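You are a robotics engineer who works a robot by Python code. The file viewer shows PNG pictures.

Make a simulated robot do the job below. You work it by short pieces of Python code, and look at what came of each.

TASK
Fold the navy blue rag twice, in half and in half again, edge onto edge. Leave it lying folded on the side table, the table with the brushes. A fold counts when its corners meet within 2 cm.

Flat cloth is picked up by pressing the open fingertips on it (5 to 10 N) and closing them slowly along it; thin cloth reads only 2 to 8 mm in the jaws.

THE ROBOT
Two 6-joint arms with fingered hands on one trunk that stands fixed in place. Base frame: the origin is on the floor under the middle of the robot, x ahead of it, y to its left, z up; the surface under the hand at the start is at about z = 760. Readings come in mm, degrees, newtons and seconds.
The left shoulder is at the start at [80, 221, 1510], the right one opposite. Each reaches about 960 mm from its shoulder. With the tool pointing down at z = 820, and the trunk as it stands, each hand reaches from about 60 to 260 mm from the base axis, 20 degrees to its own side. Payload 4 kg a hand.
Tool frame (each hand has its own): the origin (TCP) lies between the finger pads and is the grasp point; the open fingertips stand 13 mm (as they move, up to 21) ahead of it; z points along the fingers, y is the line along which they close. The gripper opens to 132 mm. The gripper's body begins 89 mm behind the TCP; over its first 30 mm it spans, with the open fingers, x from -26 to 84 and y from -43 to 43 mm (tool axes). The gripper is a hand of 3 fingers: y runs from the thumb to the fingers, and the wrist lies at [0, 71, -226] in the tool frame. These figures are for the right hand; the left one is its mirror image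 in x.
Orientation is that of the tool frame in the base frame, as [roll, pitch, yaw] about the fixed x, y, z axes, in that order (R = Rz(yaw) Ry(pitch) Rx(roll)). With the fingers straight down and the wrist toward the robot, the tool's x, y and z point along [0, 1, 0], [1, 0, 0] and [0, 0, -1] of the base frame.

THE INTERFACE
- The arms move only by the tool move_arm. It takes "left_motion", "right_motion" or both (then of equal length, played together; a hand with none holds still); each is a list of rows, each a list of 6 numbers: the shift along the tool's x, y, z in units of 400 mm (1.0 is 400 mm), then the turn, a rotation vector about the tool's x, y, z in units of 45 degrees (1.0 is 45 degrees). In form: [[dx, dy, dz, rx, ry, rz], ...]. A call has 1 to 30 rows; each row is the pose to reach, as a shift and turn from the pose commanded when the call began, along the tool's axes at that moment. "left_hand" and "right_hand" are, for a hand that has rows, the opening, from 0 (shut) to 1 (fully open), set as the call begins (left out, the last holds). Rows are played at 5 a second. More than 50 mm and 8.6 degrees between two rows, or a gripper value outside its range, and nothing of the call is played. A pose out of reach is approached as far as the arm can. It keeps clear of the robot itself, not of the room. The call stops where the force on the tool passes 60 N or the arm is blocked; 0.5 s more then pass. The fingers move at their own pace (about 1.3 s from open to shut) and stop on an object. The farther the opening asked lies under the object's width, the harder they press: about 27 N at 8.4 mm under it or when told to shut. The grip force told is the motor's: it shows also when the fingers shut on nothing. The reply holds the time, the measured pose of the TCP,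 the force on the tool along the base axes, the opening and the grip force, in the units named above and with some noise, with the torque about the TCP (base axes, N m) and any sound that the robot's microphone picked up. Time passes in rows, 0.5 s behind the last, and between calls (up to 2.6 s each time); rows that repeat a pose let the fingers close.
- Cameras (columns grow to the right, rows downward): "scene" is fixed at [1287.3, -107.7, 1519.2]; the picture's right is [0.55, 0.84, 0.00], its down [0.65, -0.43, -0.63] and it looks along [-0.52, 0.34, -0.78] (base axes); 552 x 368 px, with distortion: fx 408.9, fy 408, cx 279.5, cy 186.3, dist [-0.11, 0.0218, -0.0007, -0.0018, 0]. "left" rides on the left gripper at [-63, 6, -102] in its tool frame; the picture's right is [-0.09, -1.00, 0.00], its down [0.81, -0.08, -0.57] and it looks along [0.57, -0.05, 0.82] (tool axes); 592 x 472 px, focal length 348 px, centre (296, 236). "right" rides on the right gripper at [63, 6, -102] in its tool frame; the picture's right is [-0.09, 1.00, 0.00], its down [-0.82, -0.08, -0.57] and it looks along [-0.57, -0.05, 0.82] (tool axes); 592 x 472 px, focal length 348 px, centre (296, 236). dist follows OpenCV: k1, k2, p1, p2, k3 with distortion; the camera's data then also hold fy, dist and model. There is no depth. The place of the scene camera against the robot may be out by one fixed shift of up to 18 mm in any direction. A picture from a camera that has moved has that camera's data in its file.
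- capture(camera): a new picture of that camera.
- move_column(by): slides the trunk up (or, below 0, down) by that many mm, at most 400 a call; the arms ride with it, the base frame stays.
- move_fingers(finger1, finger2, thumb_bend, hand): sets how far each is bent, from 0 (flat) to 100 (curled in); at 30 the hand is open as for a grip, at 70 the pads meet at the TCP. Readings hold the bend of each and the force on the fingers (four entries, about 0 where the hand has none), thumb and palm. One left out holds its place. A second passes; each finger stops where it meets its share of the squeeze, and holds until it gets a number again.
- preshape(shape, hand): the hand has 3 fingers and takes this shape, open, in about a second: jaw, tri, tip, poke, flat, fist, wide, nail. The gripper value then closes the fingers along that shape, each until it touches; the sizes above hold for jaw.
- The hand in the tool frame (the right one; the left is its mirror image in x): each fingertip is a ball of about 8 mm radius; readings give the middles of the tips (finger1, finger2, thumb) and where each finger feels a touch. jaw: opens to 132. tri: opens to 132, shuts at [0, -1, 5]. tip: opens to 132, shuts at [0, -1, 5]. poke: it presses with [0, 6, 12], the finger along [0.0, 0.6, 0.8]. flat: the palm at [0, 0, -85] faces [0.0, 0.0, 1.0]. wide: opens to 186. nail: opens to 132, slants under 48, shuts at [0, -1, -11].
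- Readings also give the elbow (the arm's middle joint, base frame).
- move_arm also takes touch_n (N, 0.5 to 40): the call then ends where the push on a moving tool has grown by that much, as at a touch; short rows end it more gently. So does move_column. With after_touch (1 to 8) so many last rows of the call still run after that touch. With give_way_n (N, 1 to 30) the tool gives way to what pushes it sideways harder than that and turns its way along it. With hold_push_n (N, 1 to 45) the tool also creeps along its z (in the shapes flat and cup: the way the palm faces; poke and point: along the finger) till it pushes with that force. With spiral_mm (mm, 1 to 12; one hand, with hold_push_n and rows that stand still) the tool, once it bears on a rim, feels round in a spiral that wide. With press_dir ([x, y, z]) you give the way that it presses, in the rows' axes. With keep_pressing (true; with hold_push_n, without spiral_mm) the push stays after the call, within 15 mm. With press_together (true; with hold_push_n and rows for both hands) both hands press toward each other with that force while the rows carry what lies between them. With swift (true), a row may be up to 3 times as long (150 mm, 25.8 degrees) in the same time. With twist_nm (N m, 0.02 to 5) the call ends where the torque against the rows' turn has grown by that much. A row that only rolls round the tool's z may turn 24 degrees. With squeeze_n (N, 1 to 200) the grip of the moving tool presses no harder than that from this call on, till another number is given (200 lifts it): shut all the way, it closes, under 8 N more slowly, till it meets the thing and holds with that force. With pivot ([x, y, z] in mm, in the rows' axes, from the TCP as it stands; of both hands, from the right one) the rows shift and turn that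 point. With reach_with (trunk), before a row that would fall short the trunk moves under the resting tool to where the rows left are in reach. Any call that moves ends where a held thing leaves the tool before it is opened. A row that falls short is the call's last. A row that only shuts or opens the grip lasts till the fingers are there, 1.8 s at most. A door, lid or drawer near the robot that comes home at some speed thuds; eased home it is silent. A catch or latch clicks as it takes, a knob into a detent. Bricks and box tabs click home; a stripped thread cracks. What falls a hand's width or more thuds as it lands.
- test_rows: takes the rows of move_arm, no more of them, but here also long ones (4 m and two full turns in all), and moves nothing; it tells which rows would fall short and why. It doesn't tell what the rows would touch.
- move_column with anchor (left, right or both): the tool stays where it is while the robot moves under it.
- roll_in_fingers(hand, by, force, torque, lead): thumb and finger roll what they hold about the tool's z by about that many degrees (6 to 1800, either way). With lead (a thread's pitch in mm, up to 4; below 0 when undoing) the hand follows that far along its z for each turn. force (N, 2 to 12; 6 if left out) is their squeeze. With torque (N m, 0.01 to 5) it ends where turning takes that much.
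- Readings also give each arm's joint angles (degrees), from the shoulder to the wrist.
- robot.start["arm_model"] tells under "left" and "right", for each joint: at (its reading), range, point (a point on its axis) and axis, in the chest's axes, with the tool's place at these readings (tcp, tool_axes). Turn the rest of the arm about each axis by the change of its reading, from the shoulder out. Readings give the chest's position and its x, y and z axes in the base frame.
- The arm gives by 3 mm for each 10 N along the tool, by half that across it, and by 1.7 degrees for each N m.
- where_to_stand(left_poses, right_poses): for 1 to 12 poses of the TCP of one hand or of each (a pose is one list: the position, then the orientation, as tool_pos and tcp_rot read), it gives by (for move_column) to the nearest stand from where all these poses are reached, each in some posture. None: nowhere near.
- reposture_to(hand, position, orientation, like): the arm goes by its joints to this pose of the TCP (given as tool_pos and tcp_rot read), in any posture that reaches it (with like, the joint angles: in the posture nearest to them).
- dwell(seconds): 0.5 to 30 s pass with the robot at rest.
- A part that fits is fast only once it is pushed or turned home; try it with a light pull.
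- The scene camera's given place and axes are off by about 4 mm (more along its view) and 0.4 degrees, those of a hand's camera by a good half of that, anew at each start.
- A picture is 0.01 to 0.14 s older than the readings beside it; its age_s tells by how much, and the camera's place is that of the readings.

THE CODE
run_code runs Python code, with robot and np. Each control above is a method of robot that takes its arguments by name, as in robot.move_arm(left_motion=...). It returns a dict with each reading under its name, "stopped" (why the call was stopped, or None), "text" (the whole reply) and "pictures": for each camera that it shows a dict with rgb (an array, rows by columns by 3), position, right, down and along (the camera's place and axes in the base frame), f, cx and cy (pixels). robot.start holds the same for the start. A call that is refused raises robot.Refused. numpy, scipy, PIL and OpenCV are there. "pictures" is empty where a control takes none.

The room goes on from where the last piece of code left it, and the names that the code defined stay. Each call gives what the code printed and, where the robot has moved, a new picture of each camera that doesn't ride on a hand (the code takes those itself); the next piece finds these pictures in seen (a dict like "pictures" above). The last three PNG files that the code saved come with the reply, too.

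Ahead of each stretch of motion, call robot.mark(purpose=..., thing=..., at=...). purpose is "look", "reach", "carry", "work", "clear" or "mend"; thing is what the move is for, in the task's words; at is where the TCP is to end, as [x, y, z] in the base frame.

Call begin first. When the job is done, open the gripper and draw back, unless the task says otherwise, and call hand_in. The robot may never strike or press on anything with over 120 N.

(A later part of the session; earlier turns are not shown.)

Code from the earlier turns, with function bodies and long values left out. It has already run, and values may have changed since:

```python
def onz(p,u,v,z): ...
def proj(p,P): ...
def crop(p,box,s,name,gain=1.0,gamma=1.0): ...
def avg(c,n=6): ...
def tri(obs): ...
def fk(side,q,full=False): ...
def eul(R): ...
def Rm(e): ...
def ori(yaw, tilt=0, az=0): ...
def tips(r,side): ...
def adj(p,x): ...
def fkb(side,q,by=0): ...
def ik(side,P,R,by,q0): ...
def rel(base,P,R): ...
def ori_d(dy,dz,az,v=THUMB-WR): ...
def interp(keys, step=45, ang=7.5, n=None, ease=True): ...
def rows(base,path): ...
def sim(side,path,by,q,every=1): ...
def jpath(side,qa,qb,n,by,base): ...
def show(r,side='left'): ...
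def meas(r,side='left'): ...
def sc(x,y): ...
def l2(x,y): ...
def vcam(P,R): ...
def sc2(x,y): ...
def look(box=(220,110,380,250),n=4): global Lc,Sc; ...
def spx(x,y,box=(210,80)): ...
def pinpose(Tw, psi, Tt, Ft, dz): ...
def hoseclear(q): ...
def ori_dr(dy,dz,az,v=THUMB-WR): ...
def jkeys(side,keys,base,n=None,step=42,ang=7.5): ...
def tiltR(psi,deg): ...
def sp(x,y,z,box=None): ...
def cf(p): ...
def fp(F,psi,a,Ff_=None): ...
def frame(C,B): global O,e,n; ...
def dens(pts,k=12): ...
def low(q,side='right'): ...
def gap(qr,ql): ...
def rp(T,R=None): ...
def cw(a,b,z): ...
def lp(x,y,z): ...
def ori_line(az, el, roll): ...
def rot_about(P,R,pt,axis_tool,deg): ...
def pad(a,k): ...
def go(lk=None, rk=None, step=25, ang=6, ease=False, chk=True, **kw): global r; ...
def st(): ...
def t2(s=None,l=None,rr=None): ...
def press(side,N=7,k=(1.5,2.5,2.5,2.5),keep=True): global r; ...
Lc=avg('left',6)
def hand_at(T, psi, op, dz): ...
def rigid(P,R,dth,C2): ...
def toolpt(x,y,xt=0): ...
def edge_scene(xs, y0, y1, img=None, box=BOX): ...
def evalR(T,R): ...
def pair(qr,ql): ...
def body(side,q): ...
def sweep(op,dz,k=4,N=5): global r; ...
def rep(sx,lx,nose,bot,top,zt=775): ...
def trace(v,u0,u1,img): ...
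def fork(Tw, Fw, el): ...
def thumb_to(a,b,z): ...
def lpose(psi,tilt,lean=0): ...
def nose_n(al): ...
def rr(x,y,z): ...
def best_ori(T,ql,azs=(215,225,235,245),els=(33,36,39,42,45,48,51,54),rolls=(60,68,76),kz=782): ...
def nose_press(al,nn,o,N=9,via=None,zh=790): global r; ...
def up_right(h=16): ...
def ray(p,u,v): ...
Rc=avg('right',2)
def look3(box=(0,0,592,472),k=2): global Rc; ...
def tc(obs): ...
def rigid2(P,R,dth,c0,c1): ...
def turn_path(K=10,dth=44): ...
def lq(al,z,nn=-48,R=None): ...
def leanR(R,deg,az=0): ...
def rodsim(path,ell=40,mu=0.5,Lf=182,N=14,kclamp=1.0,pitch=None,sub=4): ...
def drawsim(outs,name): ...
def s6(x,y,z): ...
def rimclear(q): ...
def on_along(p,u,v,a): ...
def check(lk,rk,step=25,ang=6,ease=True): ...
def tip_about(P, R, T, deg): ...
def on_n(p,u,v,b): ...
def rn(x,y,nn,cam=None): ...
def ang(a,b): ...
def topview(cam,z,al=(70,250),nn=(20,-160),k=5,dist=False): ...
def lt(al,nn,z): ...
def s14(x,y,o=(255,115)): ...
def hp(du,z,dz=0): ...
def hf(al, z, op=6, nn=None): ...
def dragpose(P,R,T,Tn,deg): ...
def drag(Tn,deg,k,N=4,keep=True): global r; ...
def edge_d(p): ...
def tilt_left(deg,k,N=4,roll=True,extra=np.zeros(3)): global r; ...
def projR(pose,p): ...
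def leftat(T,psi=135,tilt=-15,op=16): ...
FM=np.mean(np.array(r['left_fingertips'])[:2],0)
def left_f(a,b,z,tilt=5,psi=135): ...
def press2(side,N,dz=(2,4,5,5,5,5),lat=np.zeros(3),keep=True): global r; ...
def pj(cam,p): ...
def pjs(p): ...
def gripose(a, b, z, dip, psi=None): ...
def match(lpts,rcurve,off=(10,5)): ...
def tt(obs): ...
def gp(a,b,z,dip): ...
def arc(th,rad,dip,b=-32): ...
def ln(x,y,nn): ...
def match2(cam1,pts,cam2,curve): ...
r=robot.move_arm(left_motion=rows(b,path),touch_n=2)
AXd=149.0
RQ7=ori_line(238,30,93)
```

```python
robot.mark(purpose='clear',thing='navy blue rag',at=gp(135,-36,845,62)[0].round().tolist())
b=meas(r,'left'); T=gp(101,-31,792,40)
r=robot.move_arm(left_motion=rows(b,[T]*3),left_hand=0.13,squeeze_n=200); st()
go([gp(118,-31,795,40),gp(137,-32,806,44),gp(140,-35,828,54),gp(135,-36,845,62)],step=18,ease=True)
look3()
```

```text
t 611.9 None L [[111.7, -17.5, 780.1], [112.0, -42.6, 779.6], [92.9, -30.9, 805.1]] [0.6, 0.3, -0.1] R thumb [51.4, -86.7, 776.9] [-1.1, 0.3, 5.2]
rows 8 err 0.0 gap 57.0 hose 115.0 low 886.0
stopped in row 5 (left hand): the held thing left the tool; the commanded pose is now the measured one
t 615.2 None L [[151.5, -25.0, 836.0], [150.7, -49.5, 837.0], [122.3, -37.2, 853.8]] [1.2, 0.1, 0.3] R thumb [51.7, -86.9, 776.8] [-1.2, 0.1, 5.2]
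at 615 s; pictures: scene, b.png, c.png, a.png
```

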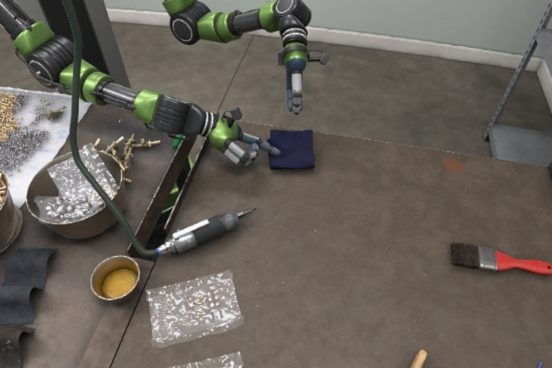

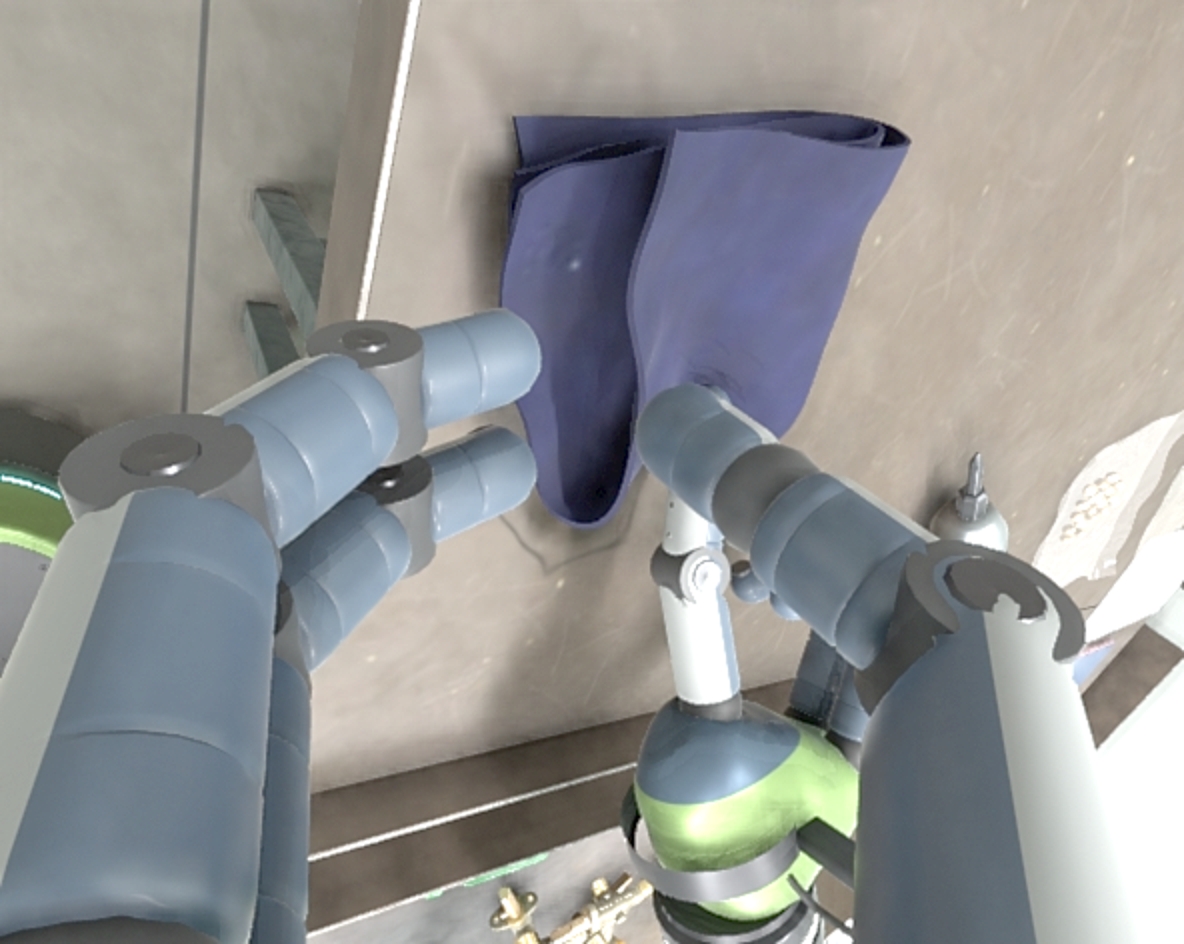

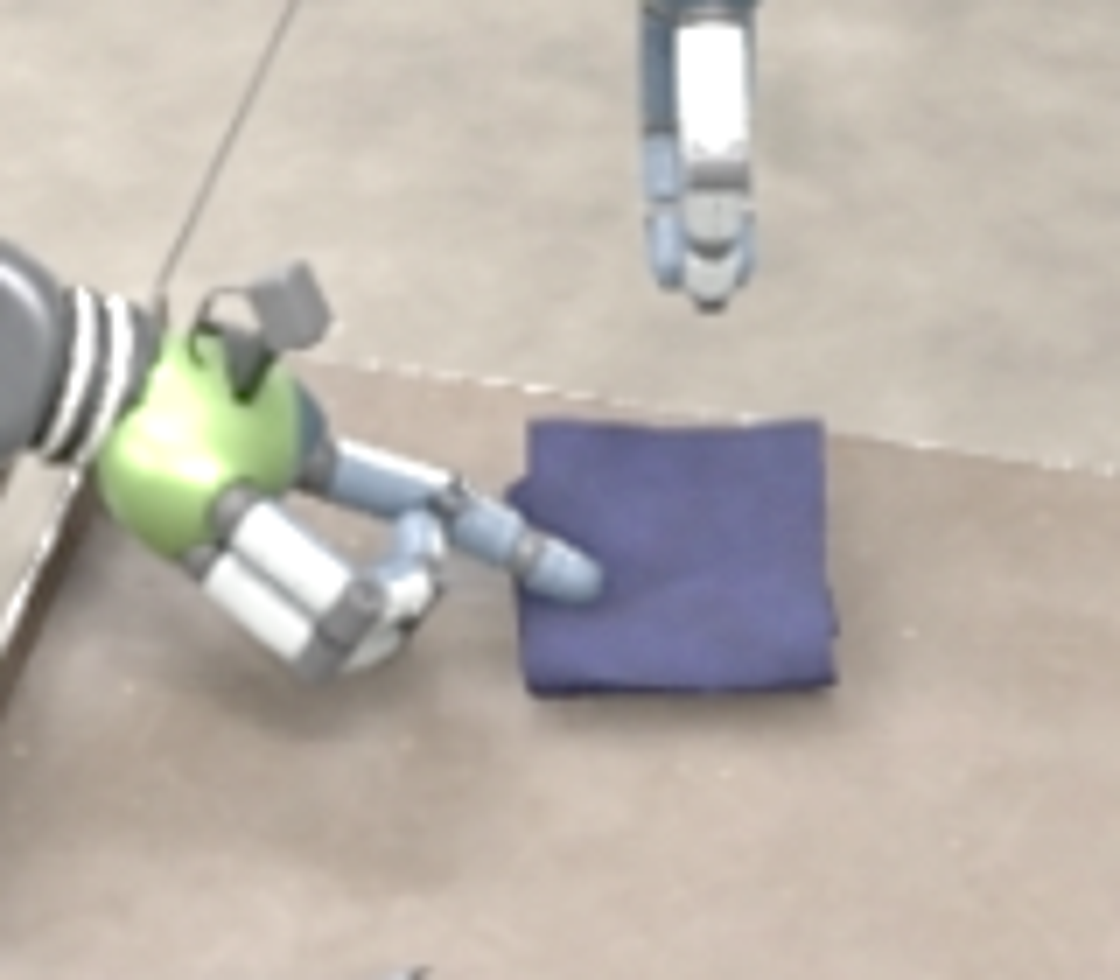

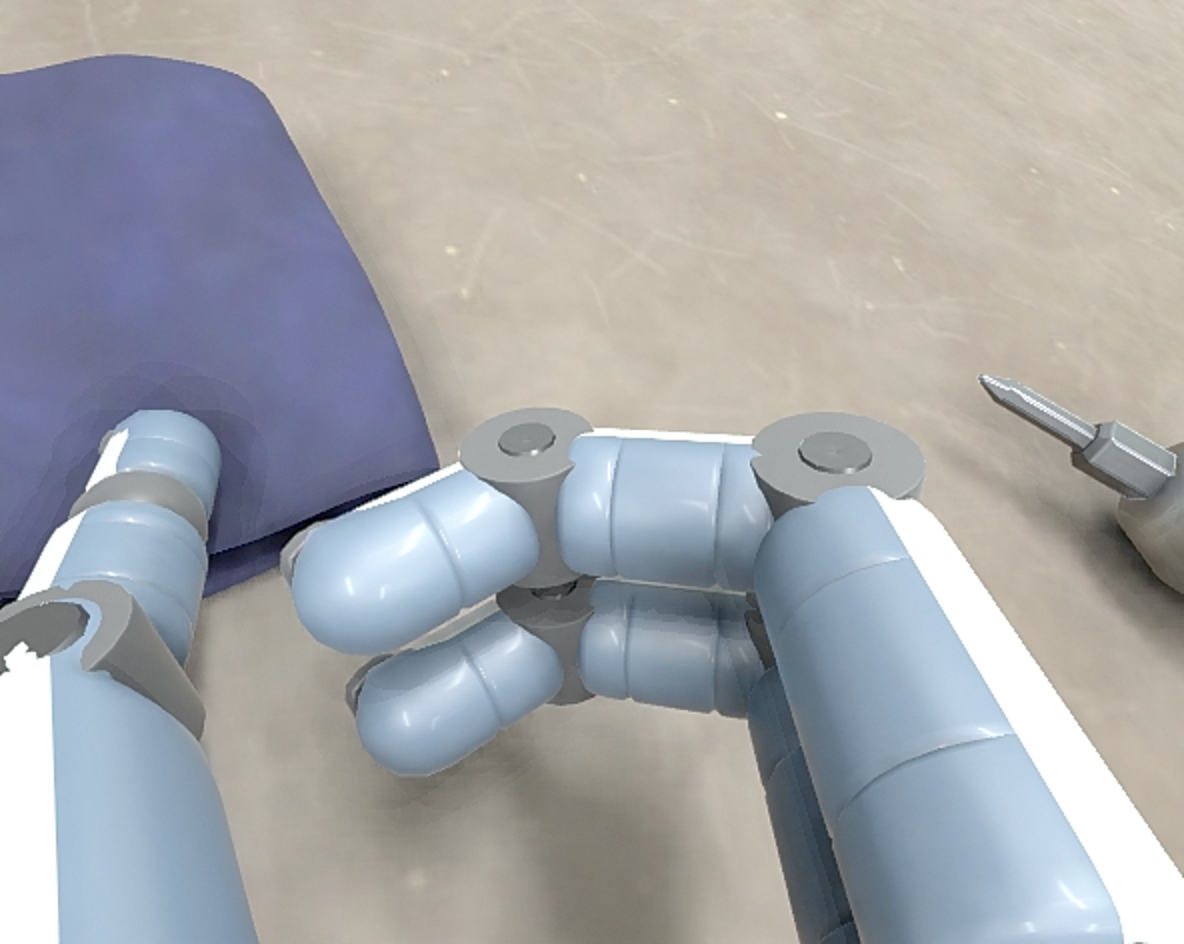

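```python
crop(Lc,(235,40,465,280),5,'b.png',1.6,0.55)
print('B',lp(513,116,763.5),'A',lp(514,172,767),lp(514,172,772))
for z in (772,778,785,792): print('D',z,lp(519,190,z))
print('C',t2(s=(822,421),l=(677,130)),'NR',t2(s=(530,422),l=(585,527)))
for z in (790,800,810,820): print(z,'C',lp(677,130,z),cf(sp(822,421,z)),'NR',lp(585,527,z),cf(sp(530,422,z)))
print('noses',ln(910,140,-3),ln(885,132,-3))
```

```text
B [ 1.190e+02 -4.000e-01  7.635e+02] A [119.9 -12.2 767. ] [122.  -11.1 772. ]
D 772 [120.6 -15.2 772. ]
D 778 [123.2 -13.6 778. ]
D 785 [126.3 -11.8 785. ]
D 792 [129.4 -10.  792. ]
C ([100.2, 4.7, 804.9], 0.5) NR ([108.6, -101.1, 800.5], 1.0)
790 C [ 89.7   1.7 790. ] [115.9   7.6 790. ] NR [ 102.2 -112.5  790. ] [ 118.9 -100.2  790. ]
800 C [ 96.8   3.4 800. ] [105.2   6.  800. ] NR [ 108.4 -102.9  800. ] [ 108.1 -100.4  800. ]
810 C [103.8   5.1 810. ] [ 94.6   4.3 810. ] NR [114.6 -93.3 810. ] [  97.4 -100.5  810. ]
820 C [110.9   6.8 820. ] [ 84.    2.8 820. ] NR [120.8 -83.7 820. ] [  86.7 -100.6  820. ]
noses [-10.2  -3.  773.8] [-12.8  -3.  761.2]
at 615 s; pictures: b.png
```

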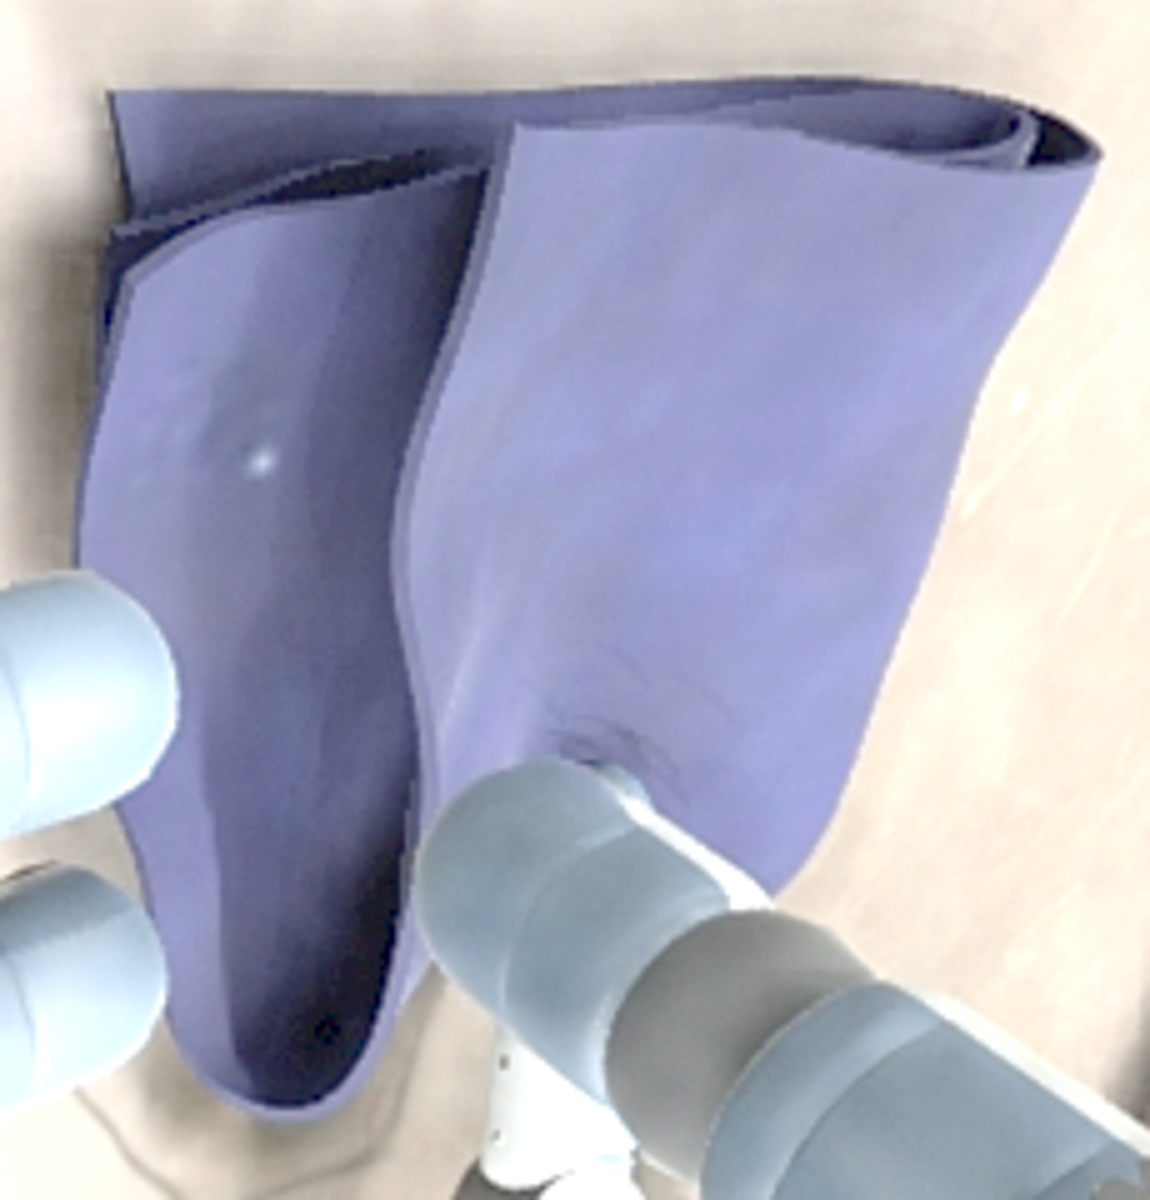

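```python
crop(Rc,(0,10,240,200),5,'a.png',1.6,0.55)
crop(Lc,(380,45,465,90),14,'b.png',1.6,0.55)
match([(700,130),(730,130),(760,128),(790,131),(820,139),(850,145),(880,148),(900,146),(909,141)],[(0,75),(30,72),(60,65),(90,58),(120,55),(150,57),(180,62),(210,67),(235,73),(255,84),(268,98),(275,112)],off=(9,3))
print('nose line',[rr(x+9,y+3,z).tolist() for x,y,z in [(275,112,780),(320,195,778),(370,290,776),(410,380,774),(437,465,772)]])
print('scene nose',[cf(sp(x,y,z)).tolist() for x,y,z in [(836,685,775),(700,693,772),(535,695,768)]])
```

```text
(700, 130) [ 71.9  -0.9 775. ] 112.4
(730, 130) [6.63e+01 1.00e-01 7.80e+02] 78.7
(760, 128) [ 60.9   1.5 785. ] 44.3
(790, 131) [ 55.9   1.9 790.5] 11.7
(820, 139) [4.810e+01 7.000e-01 7.935e+02] 0.6
(850, 145) [ 3.910e+01 -3.000e-01  7.955e+02] 0.5
(880, 148) [ 27.7  -1.  795.5] 0.6
(900, 146) [  3.6  -3.1 782. ] 0.5
(909, 141) [  5.5  -1.  786. ] 0.4
nose line [[3.0, -1.9, 780.0], [2.8, -31.1, 778.0], [2.9, -61.0, 776.0], [4.2, -85.8, 774.0], [7.3, -106.0, 772.0]]
scene nose [[-1.5, 2.8, 775.0], [-1.0, -44.4, 772.0], [3.6, -101.7, 768.0]]
at 615 s; pictures: a.png, b.png
```

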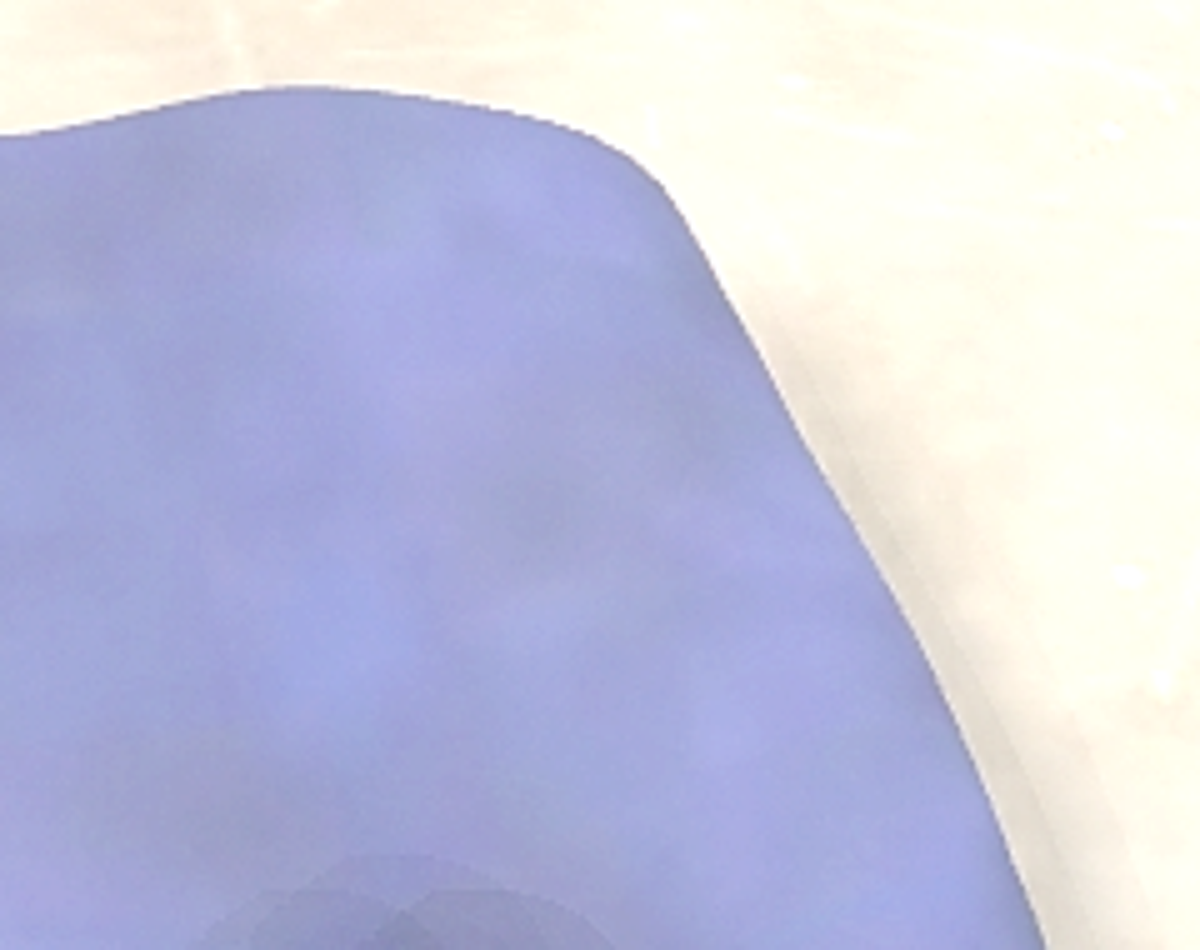

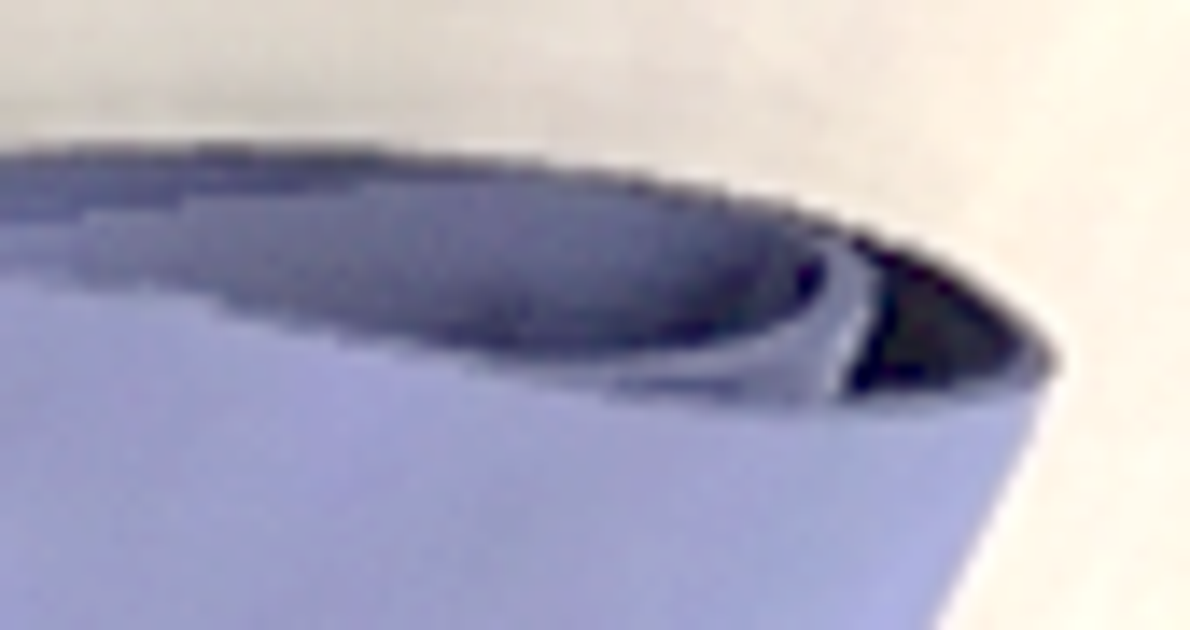

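```python
def ltips(P):
    ft=np.array(r['left_fingertips']); return [cf(P[0]+P[1]@t).tolist() for t in ft]
print(FM,r['left_fingertips'])
K=[left_f(90,-28,848,-12,AXd),left_f(25,-21,832,0,AXd),left_f(5,-20,806,2,AXd)]
print(ltips(K[-1]),ltips(left_f(17,-20,777,2,AXd)))
_=check(K+[left_f(17,-20,777,2,AXd)],None,step=30)
```

```text
[ 0.1  15.55  4.7 ] [[-12.2, 17.3, 5.4], [12.3, 16.2, 4.8], [0.1, -16.8, 3.4]]
[[6.8, -7.7, 805.4], [5.7, -32.2, 805.9], [-27.4, -20.0, 806.2]] [[18.8, -7.7, 776.4], [17.7, -32.2, 776.9], [-15.4, -20.0, 777.2]]
[132.0, -36.0, 851.0] [51.0, -87.0, 777.0] 0.0 0.0 (92, 'thumb') low 889 rim 51 hose 113 kn 795
[118.0, -34.0, 854.0] [51.0, -87.0, 777.0] 0.0 0.0 (86, 'thumb') low 889 rim 51 hose 113 kn 795
[97.0, -31.0, 856.0] [51.0, -87.0, 777.0] 0.0 0.0 (77, 'thumb') low 889 rim 51 hose 113 kn 795
[75.0, -28.0, 856.0] [51.0, -87.0, 777.0] 0.0 0.0 (69, 'thumb') low 889 rim 51 hose 113 kn 795
[50.0, -25.0, 852.0] [51.0, -87.0, 777.0] 0.0 0.0 (63, 'thumb') low 889 rim 51 hose 113 kn 795
[23.0, -22.0, 844.0] [51.0, -87.0, 777.0] 0.0 0.0 (60, 'thumb') low 889 rim 51 hose 113 kn 795
[2.0, -20.0, 831.0] [51.0, -87.0, 777.0] 0.0 0.0 (60, 'thumb') low 889 rim 51 hose 113 kn 795
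[-11.0, -20.0, 808.0] [51.0, -87.0, 777.0] 0.0 0.0 (56, 'thumb') low 889 rim 51 hose 113 kn 795
[-5.0, -20.0, 790.0] [51.0, -87.0, 777.0] 0.0 0.0 (49, 'thumb') low 889 rim 51 hose 113 kn 795
[1.0, -20.0, 781.0] [51.0, -87.0, 777.0] 0.0 0.0 (45, 'thumb') low 889 rim 51 hose 113 kn 795
at 615 s; pictures: none, as the robot has not moved
```

```python
robot.mark(purpose='work',thing='navy blue rag',at=left_f(13,-20,790,2,AXd)[0].round().tolist())
go([left_f(90,-28,848,-12,AXd),left_f(25,-21,832,0,AXd),left_f(2,-20,806,2,AXd)],step=30,ease=True)
go([left_f(6,-20,798,2,AXd),left_f(13,-20,790,2,AXd)],step=5)
look3()
```

```text
rows 9 err 0.0 gap 61.0 hose 115.0 low 886.0
t 617.5 None L [[2.5, -6.9, 806.6], [1.3, -31.4, 807.1], [-31.7, -19.2, 807.3]] [0.4, -0.1, -0.7] R thumb [51.5, -86.7, 776.8] [-0.7, -0.7, 6.4]
rows 5 err 0.0 gap 50.0 hose 115.0 low 886.0
t 618.9 None L [[15.5, -7.9, 786.5], [14.4, -32.4, 787.2], [-18.6, -20.2, 787.3]] [-0.5, -0.8, 0.2] R thumb [51.6, -86.8, 776.8] [-0.8, -0.6, 6.2]
at 619 s; pictures: scene, b.png, c.png, a.png
```

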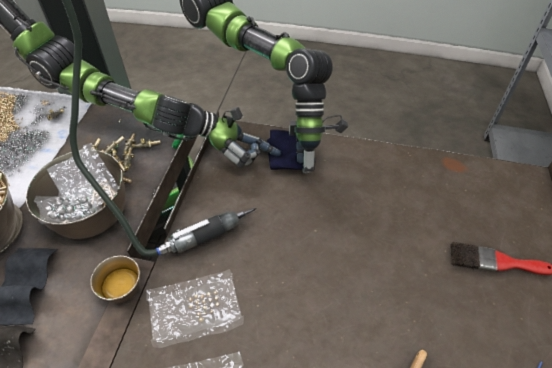

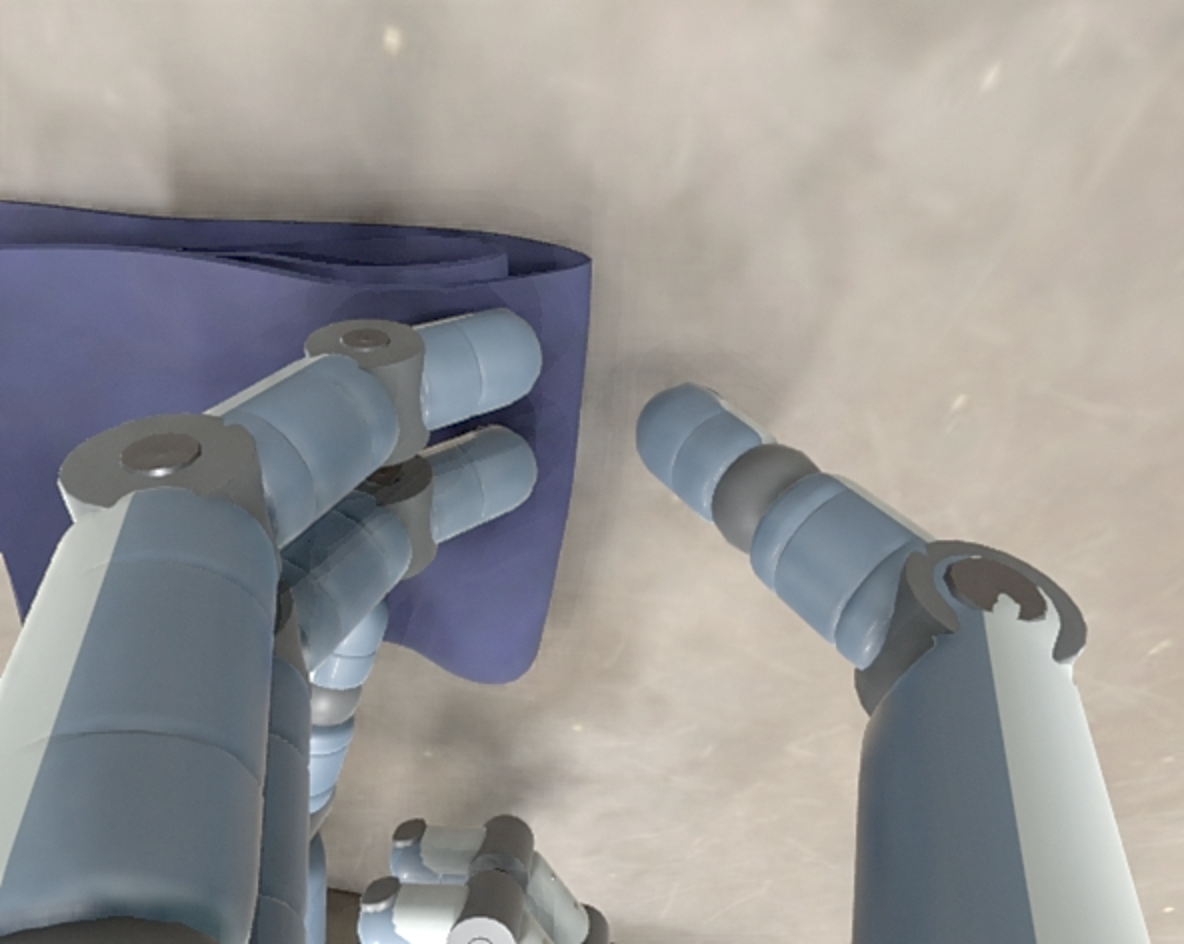

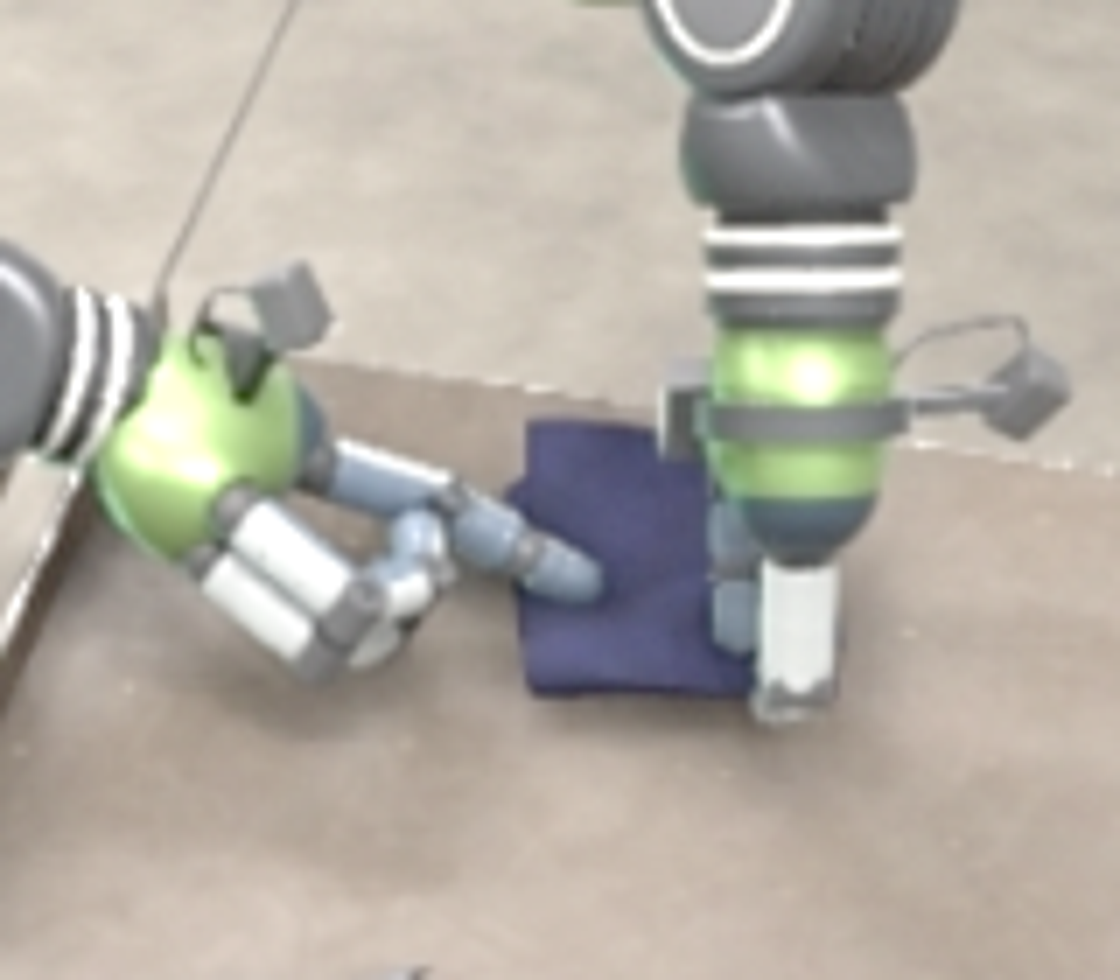

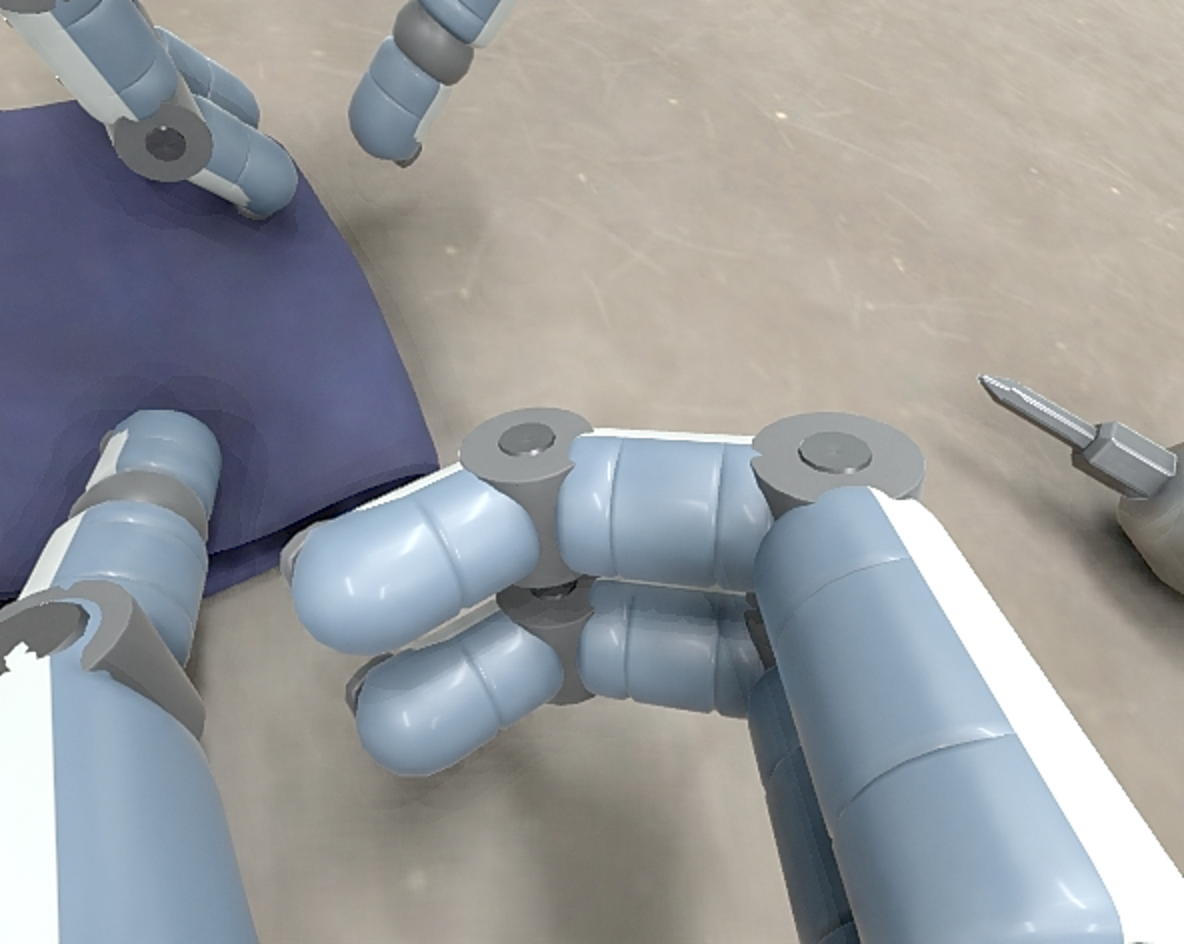

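```python
crop(Lc,(150,100,310,170),7,'b.png',1.7,0.55)
print('outer tip',[lp(591,261,z).tolist() for z in (765,770,775)],'inner tip',[lp(508,255,z).tolist() for z in (765,770,775)])
print('base edge',[lp(*p,762).tolist() for p in [(0,201),(150,216),(300,221),(450,227),(520,237)]])
print('top edge',[lp(*p,z).tolist() for p,z in [((0,246),792),((150,252),786),((300,278),781),((450,286),778),((540,274),776)]])
print('nose',[lp(*p,772).tolist() for p in [(585,350),(570,500),(540,650)]])
```

```text
outer tip [[0.9, 0.4, 765.0], [0.9, 2.0, 770.0], [0.8, 3.7, 775.0]] inner tip [[16.5, -0.2, 765.0], [15.9, 1.5, 770.0], [15.2, 3.2, 775.0]]
base edge [[112.9, -1.1, 762.0], [84.9, -0.9, 762.0], [56.3, 1.1, 762.0], [27.9, 3.0, 762.0], [14.7, 2.5, 762.0]]
top edge [[90.0, 2.1, 792.0], [71.0, 1.3, 786.0], [49.6, -2.4, 781.0], [24.8, -2.3, 778.0], [9.5, 0.8, 776.0]]
nose [[0.4, -14.5, 772.0], [0.6, -51.0, 772.0], [4.8, -101.5, 772.0]]
at 619 s; pictures: b.png
```

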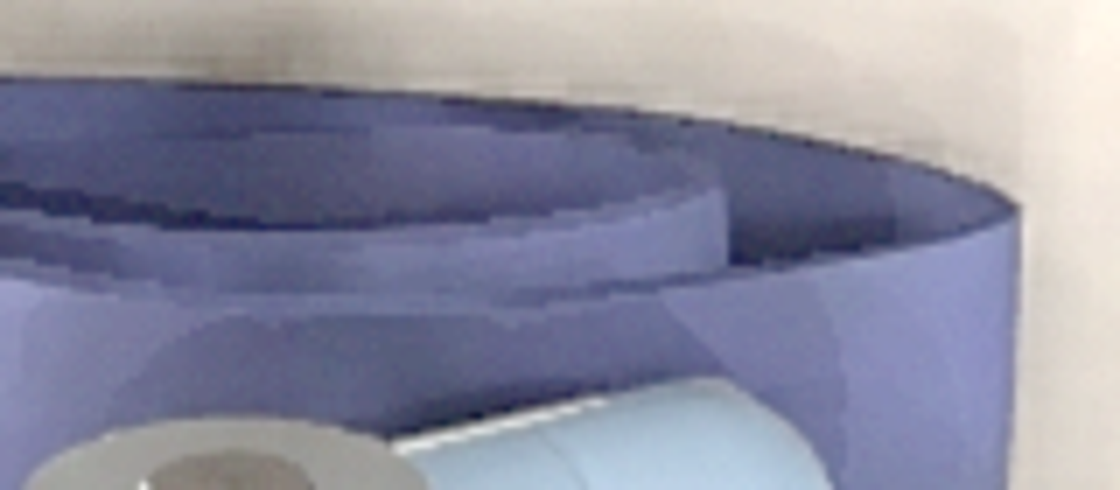

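```python
robot.mark(purpose='work',thing='navy blue rag',at=left_f(17,-20,786.5,9,AXd)[0].round().tolist())
go([left_f(17,-20,786.5,10,AXd)],step=5,ang=3)
look3()
```

```text
rows 3 err 0.0 gap 48.0 hose 115.0 low 886.0
t 621.0 None L [[18.5, -7.6, 788.0], [17.3, -32.1, 788.4], [-15.5, -19.8, 784.2]] [0.0, 0.2, -0.5] R thumb [51.6, -86.7, 776.8] [0.0, 0.3, 6.8]
at 621 s; pictures: scene, b.png, c.png, a.png
```

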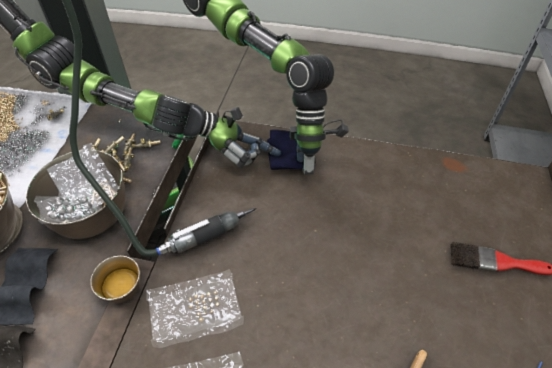

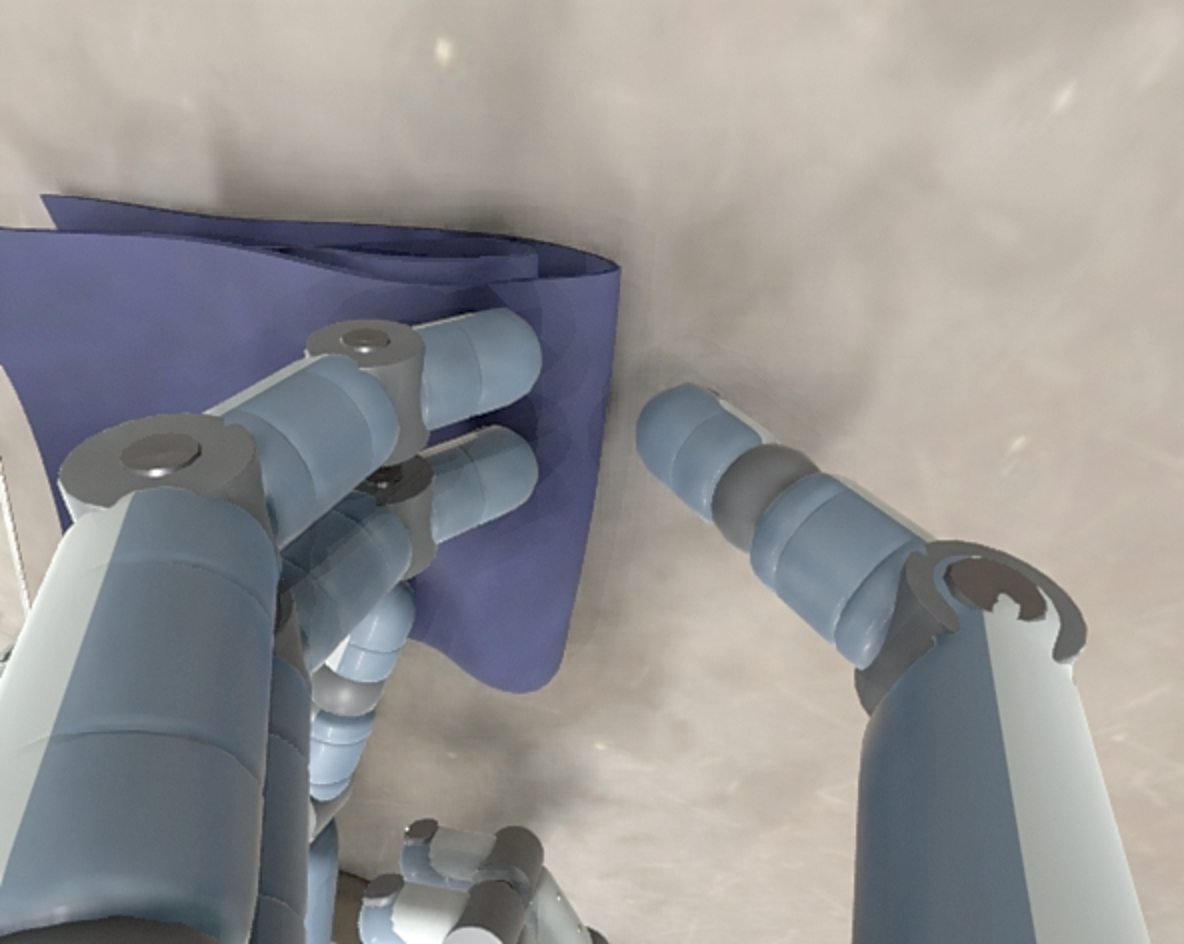

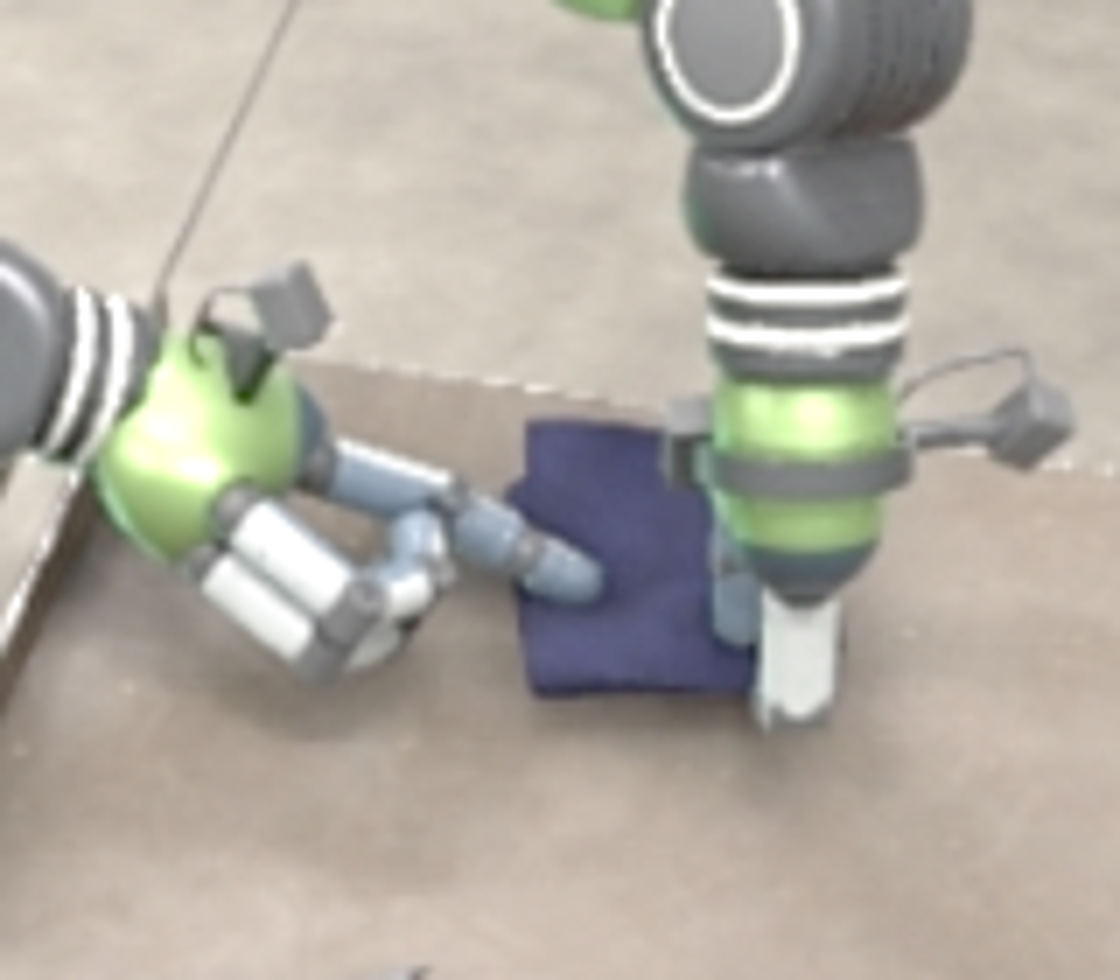

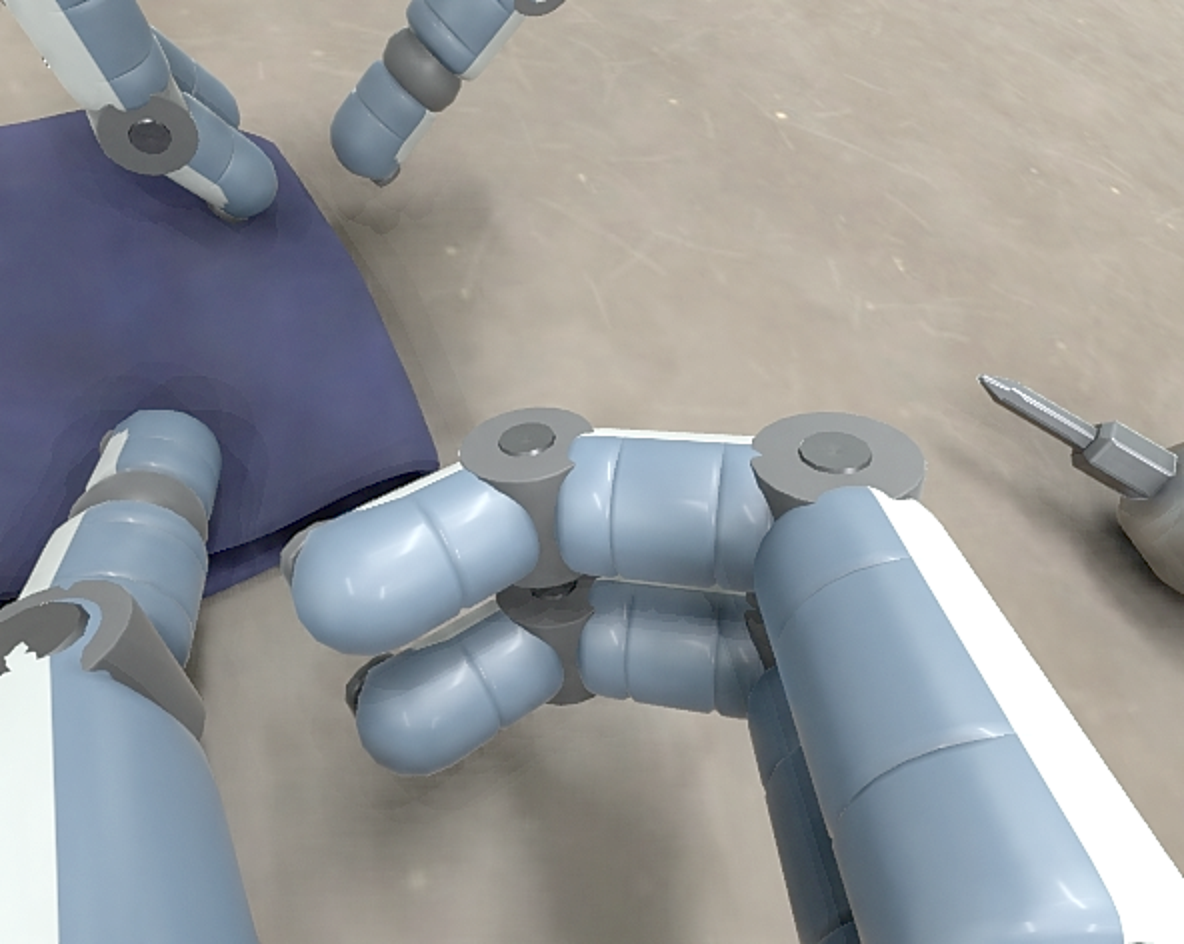

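```python
crop(Lc,(160,100,320,170),7,'b.png',1.7,0.55)
print('B',lp(40,195,763.5))
print('outer tip',[lp(620,268,z).tolist() for z in (765,770,775)],'inner tip',[lp(538,258,z).tolist() for z in (765,770,775)])
print('top edge',[lp(*p,z).tolist() for p,z in [((0,228),798),((150,234),788),((300,260),781),((450,283),778),((560,277),776)]])
print('end edge',[lp(*p,z).tolist() for p,z in [((0,368),805),((30,420),808),((60,510),808)]])
print('nose',[lp(*p,772).tolist() for p in [(612,350),(595,500),(565,650)]])
print([cf(sp(x,y,z)).tolist() for x,y,z in [(527,422,800),(600,424,806),(655,428,806)]])
```

```text
B [121.7  -2.4 763.5]
outer tip [[2.8, 1.0, 765.0], [2.3, 2.7, 770.0], [1.8, 4.4, 775.0]] inner tip [[18.2, 0.6, 765.0], [17.1, 2.3, 770.0], [16.0, 4.0, 775.0]]
top edge [[95.3, 3.9, 798.0], [78.2, 2.7, 788.0], [56.4, -0.5, 781.0], [30.7, -1.7, 778.0], [11.8, 1.6, 776.0]]
end edge [[97.7, -17.1, 805.0], [92.5, -24.2, 808.0], [94.3, -43.5, 808.0]]
nose [[1.8, -12.1, 772.0], [1.5, -47.3, 772.0], [4.5, -96.3, 772.0]]
[[108.1, -101.5, 800.0], [99.8, -75.3, 806.0], [97.1, -55.6, 806.0]]
at 621 s; pictures: b.png
```

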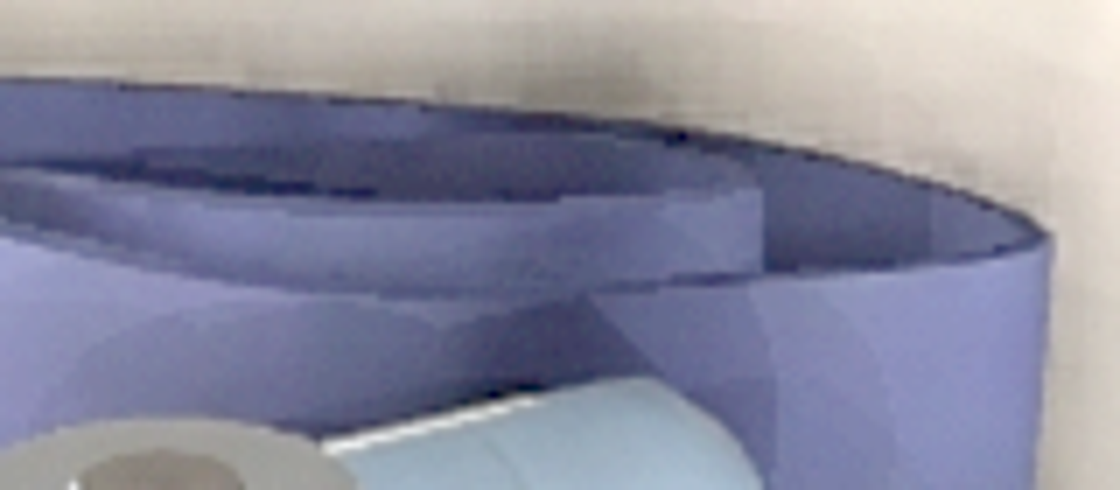

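```python
robot.mark(purpose='work',thing='navy blue rag',at=left_f(16,-20,777,6,AXd)[0].round().tolist())
go([left_f(16,-20,781,6,AXd)],step=4,ang=3)
press2('left',14,dz=(2,4,5,5,5),keep=False)
look3()
```

```text
rows 2 err 0.0 gap 48.0 hose 115.0 low 886.0
t 622.2 None L [[18.9, -8.8, 779.4], [17.7, -33.3, 780.0], [-15.2, -21.1, 777.9]] [0.3, 0.7, 0.6] R thumb [51.6, -86.7, 776.8] [-0.4, 0.7, 6.1]
t 623.6 None L [[17.5, -8.2, 774.6], [17.8, -32.4, 774.4], [-16.6, -20.4, 772.9]] [-2.2, 1.2, 14.8] R thumb [51.8, -87.0, 776.8] [-0.4, 0.5, 6.3]
at 624 s; pictures: scene, b.png, c.png, a.png
```

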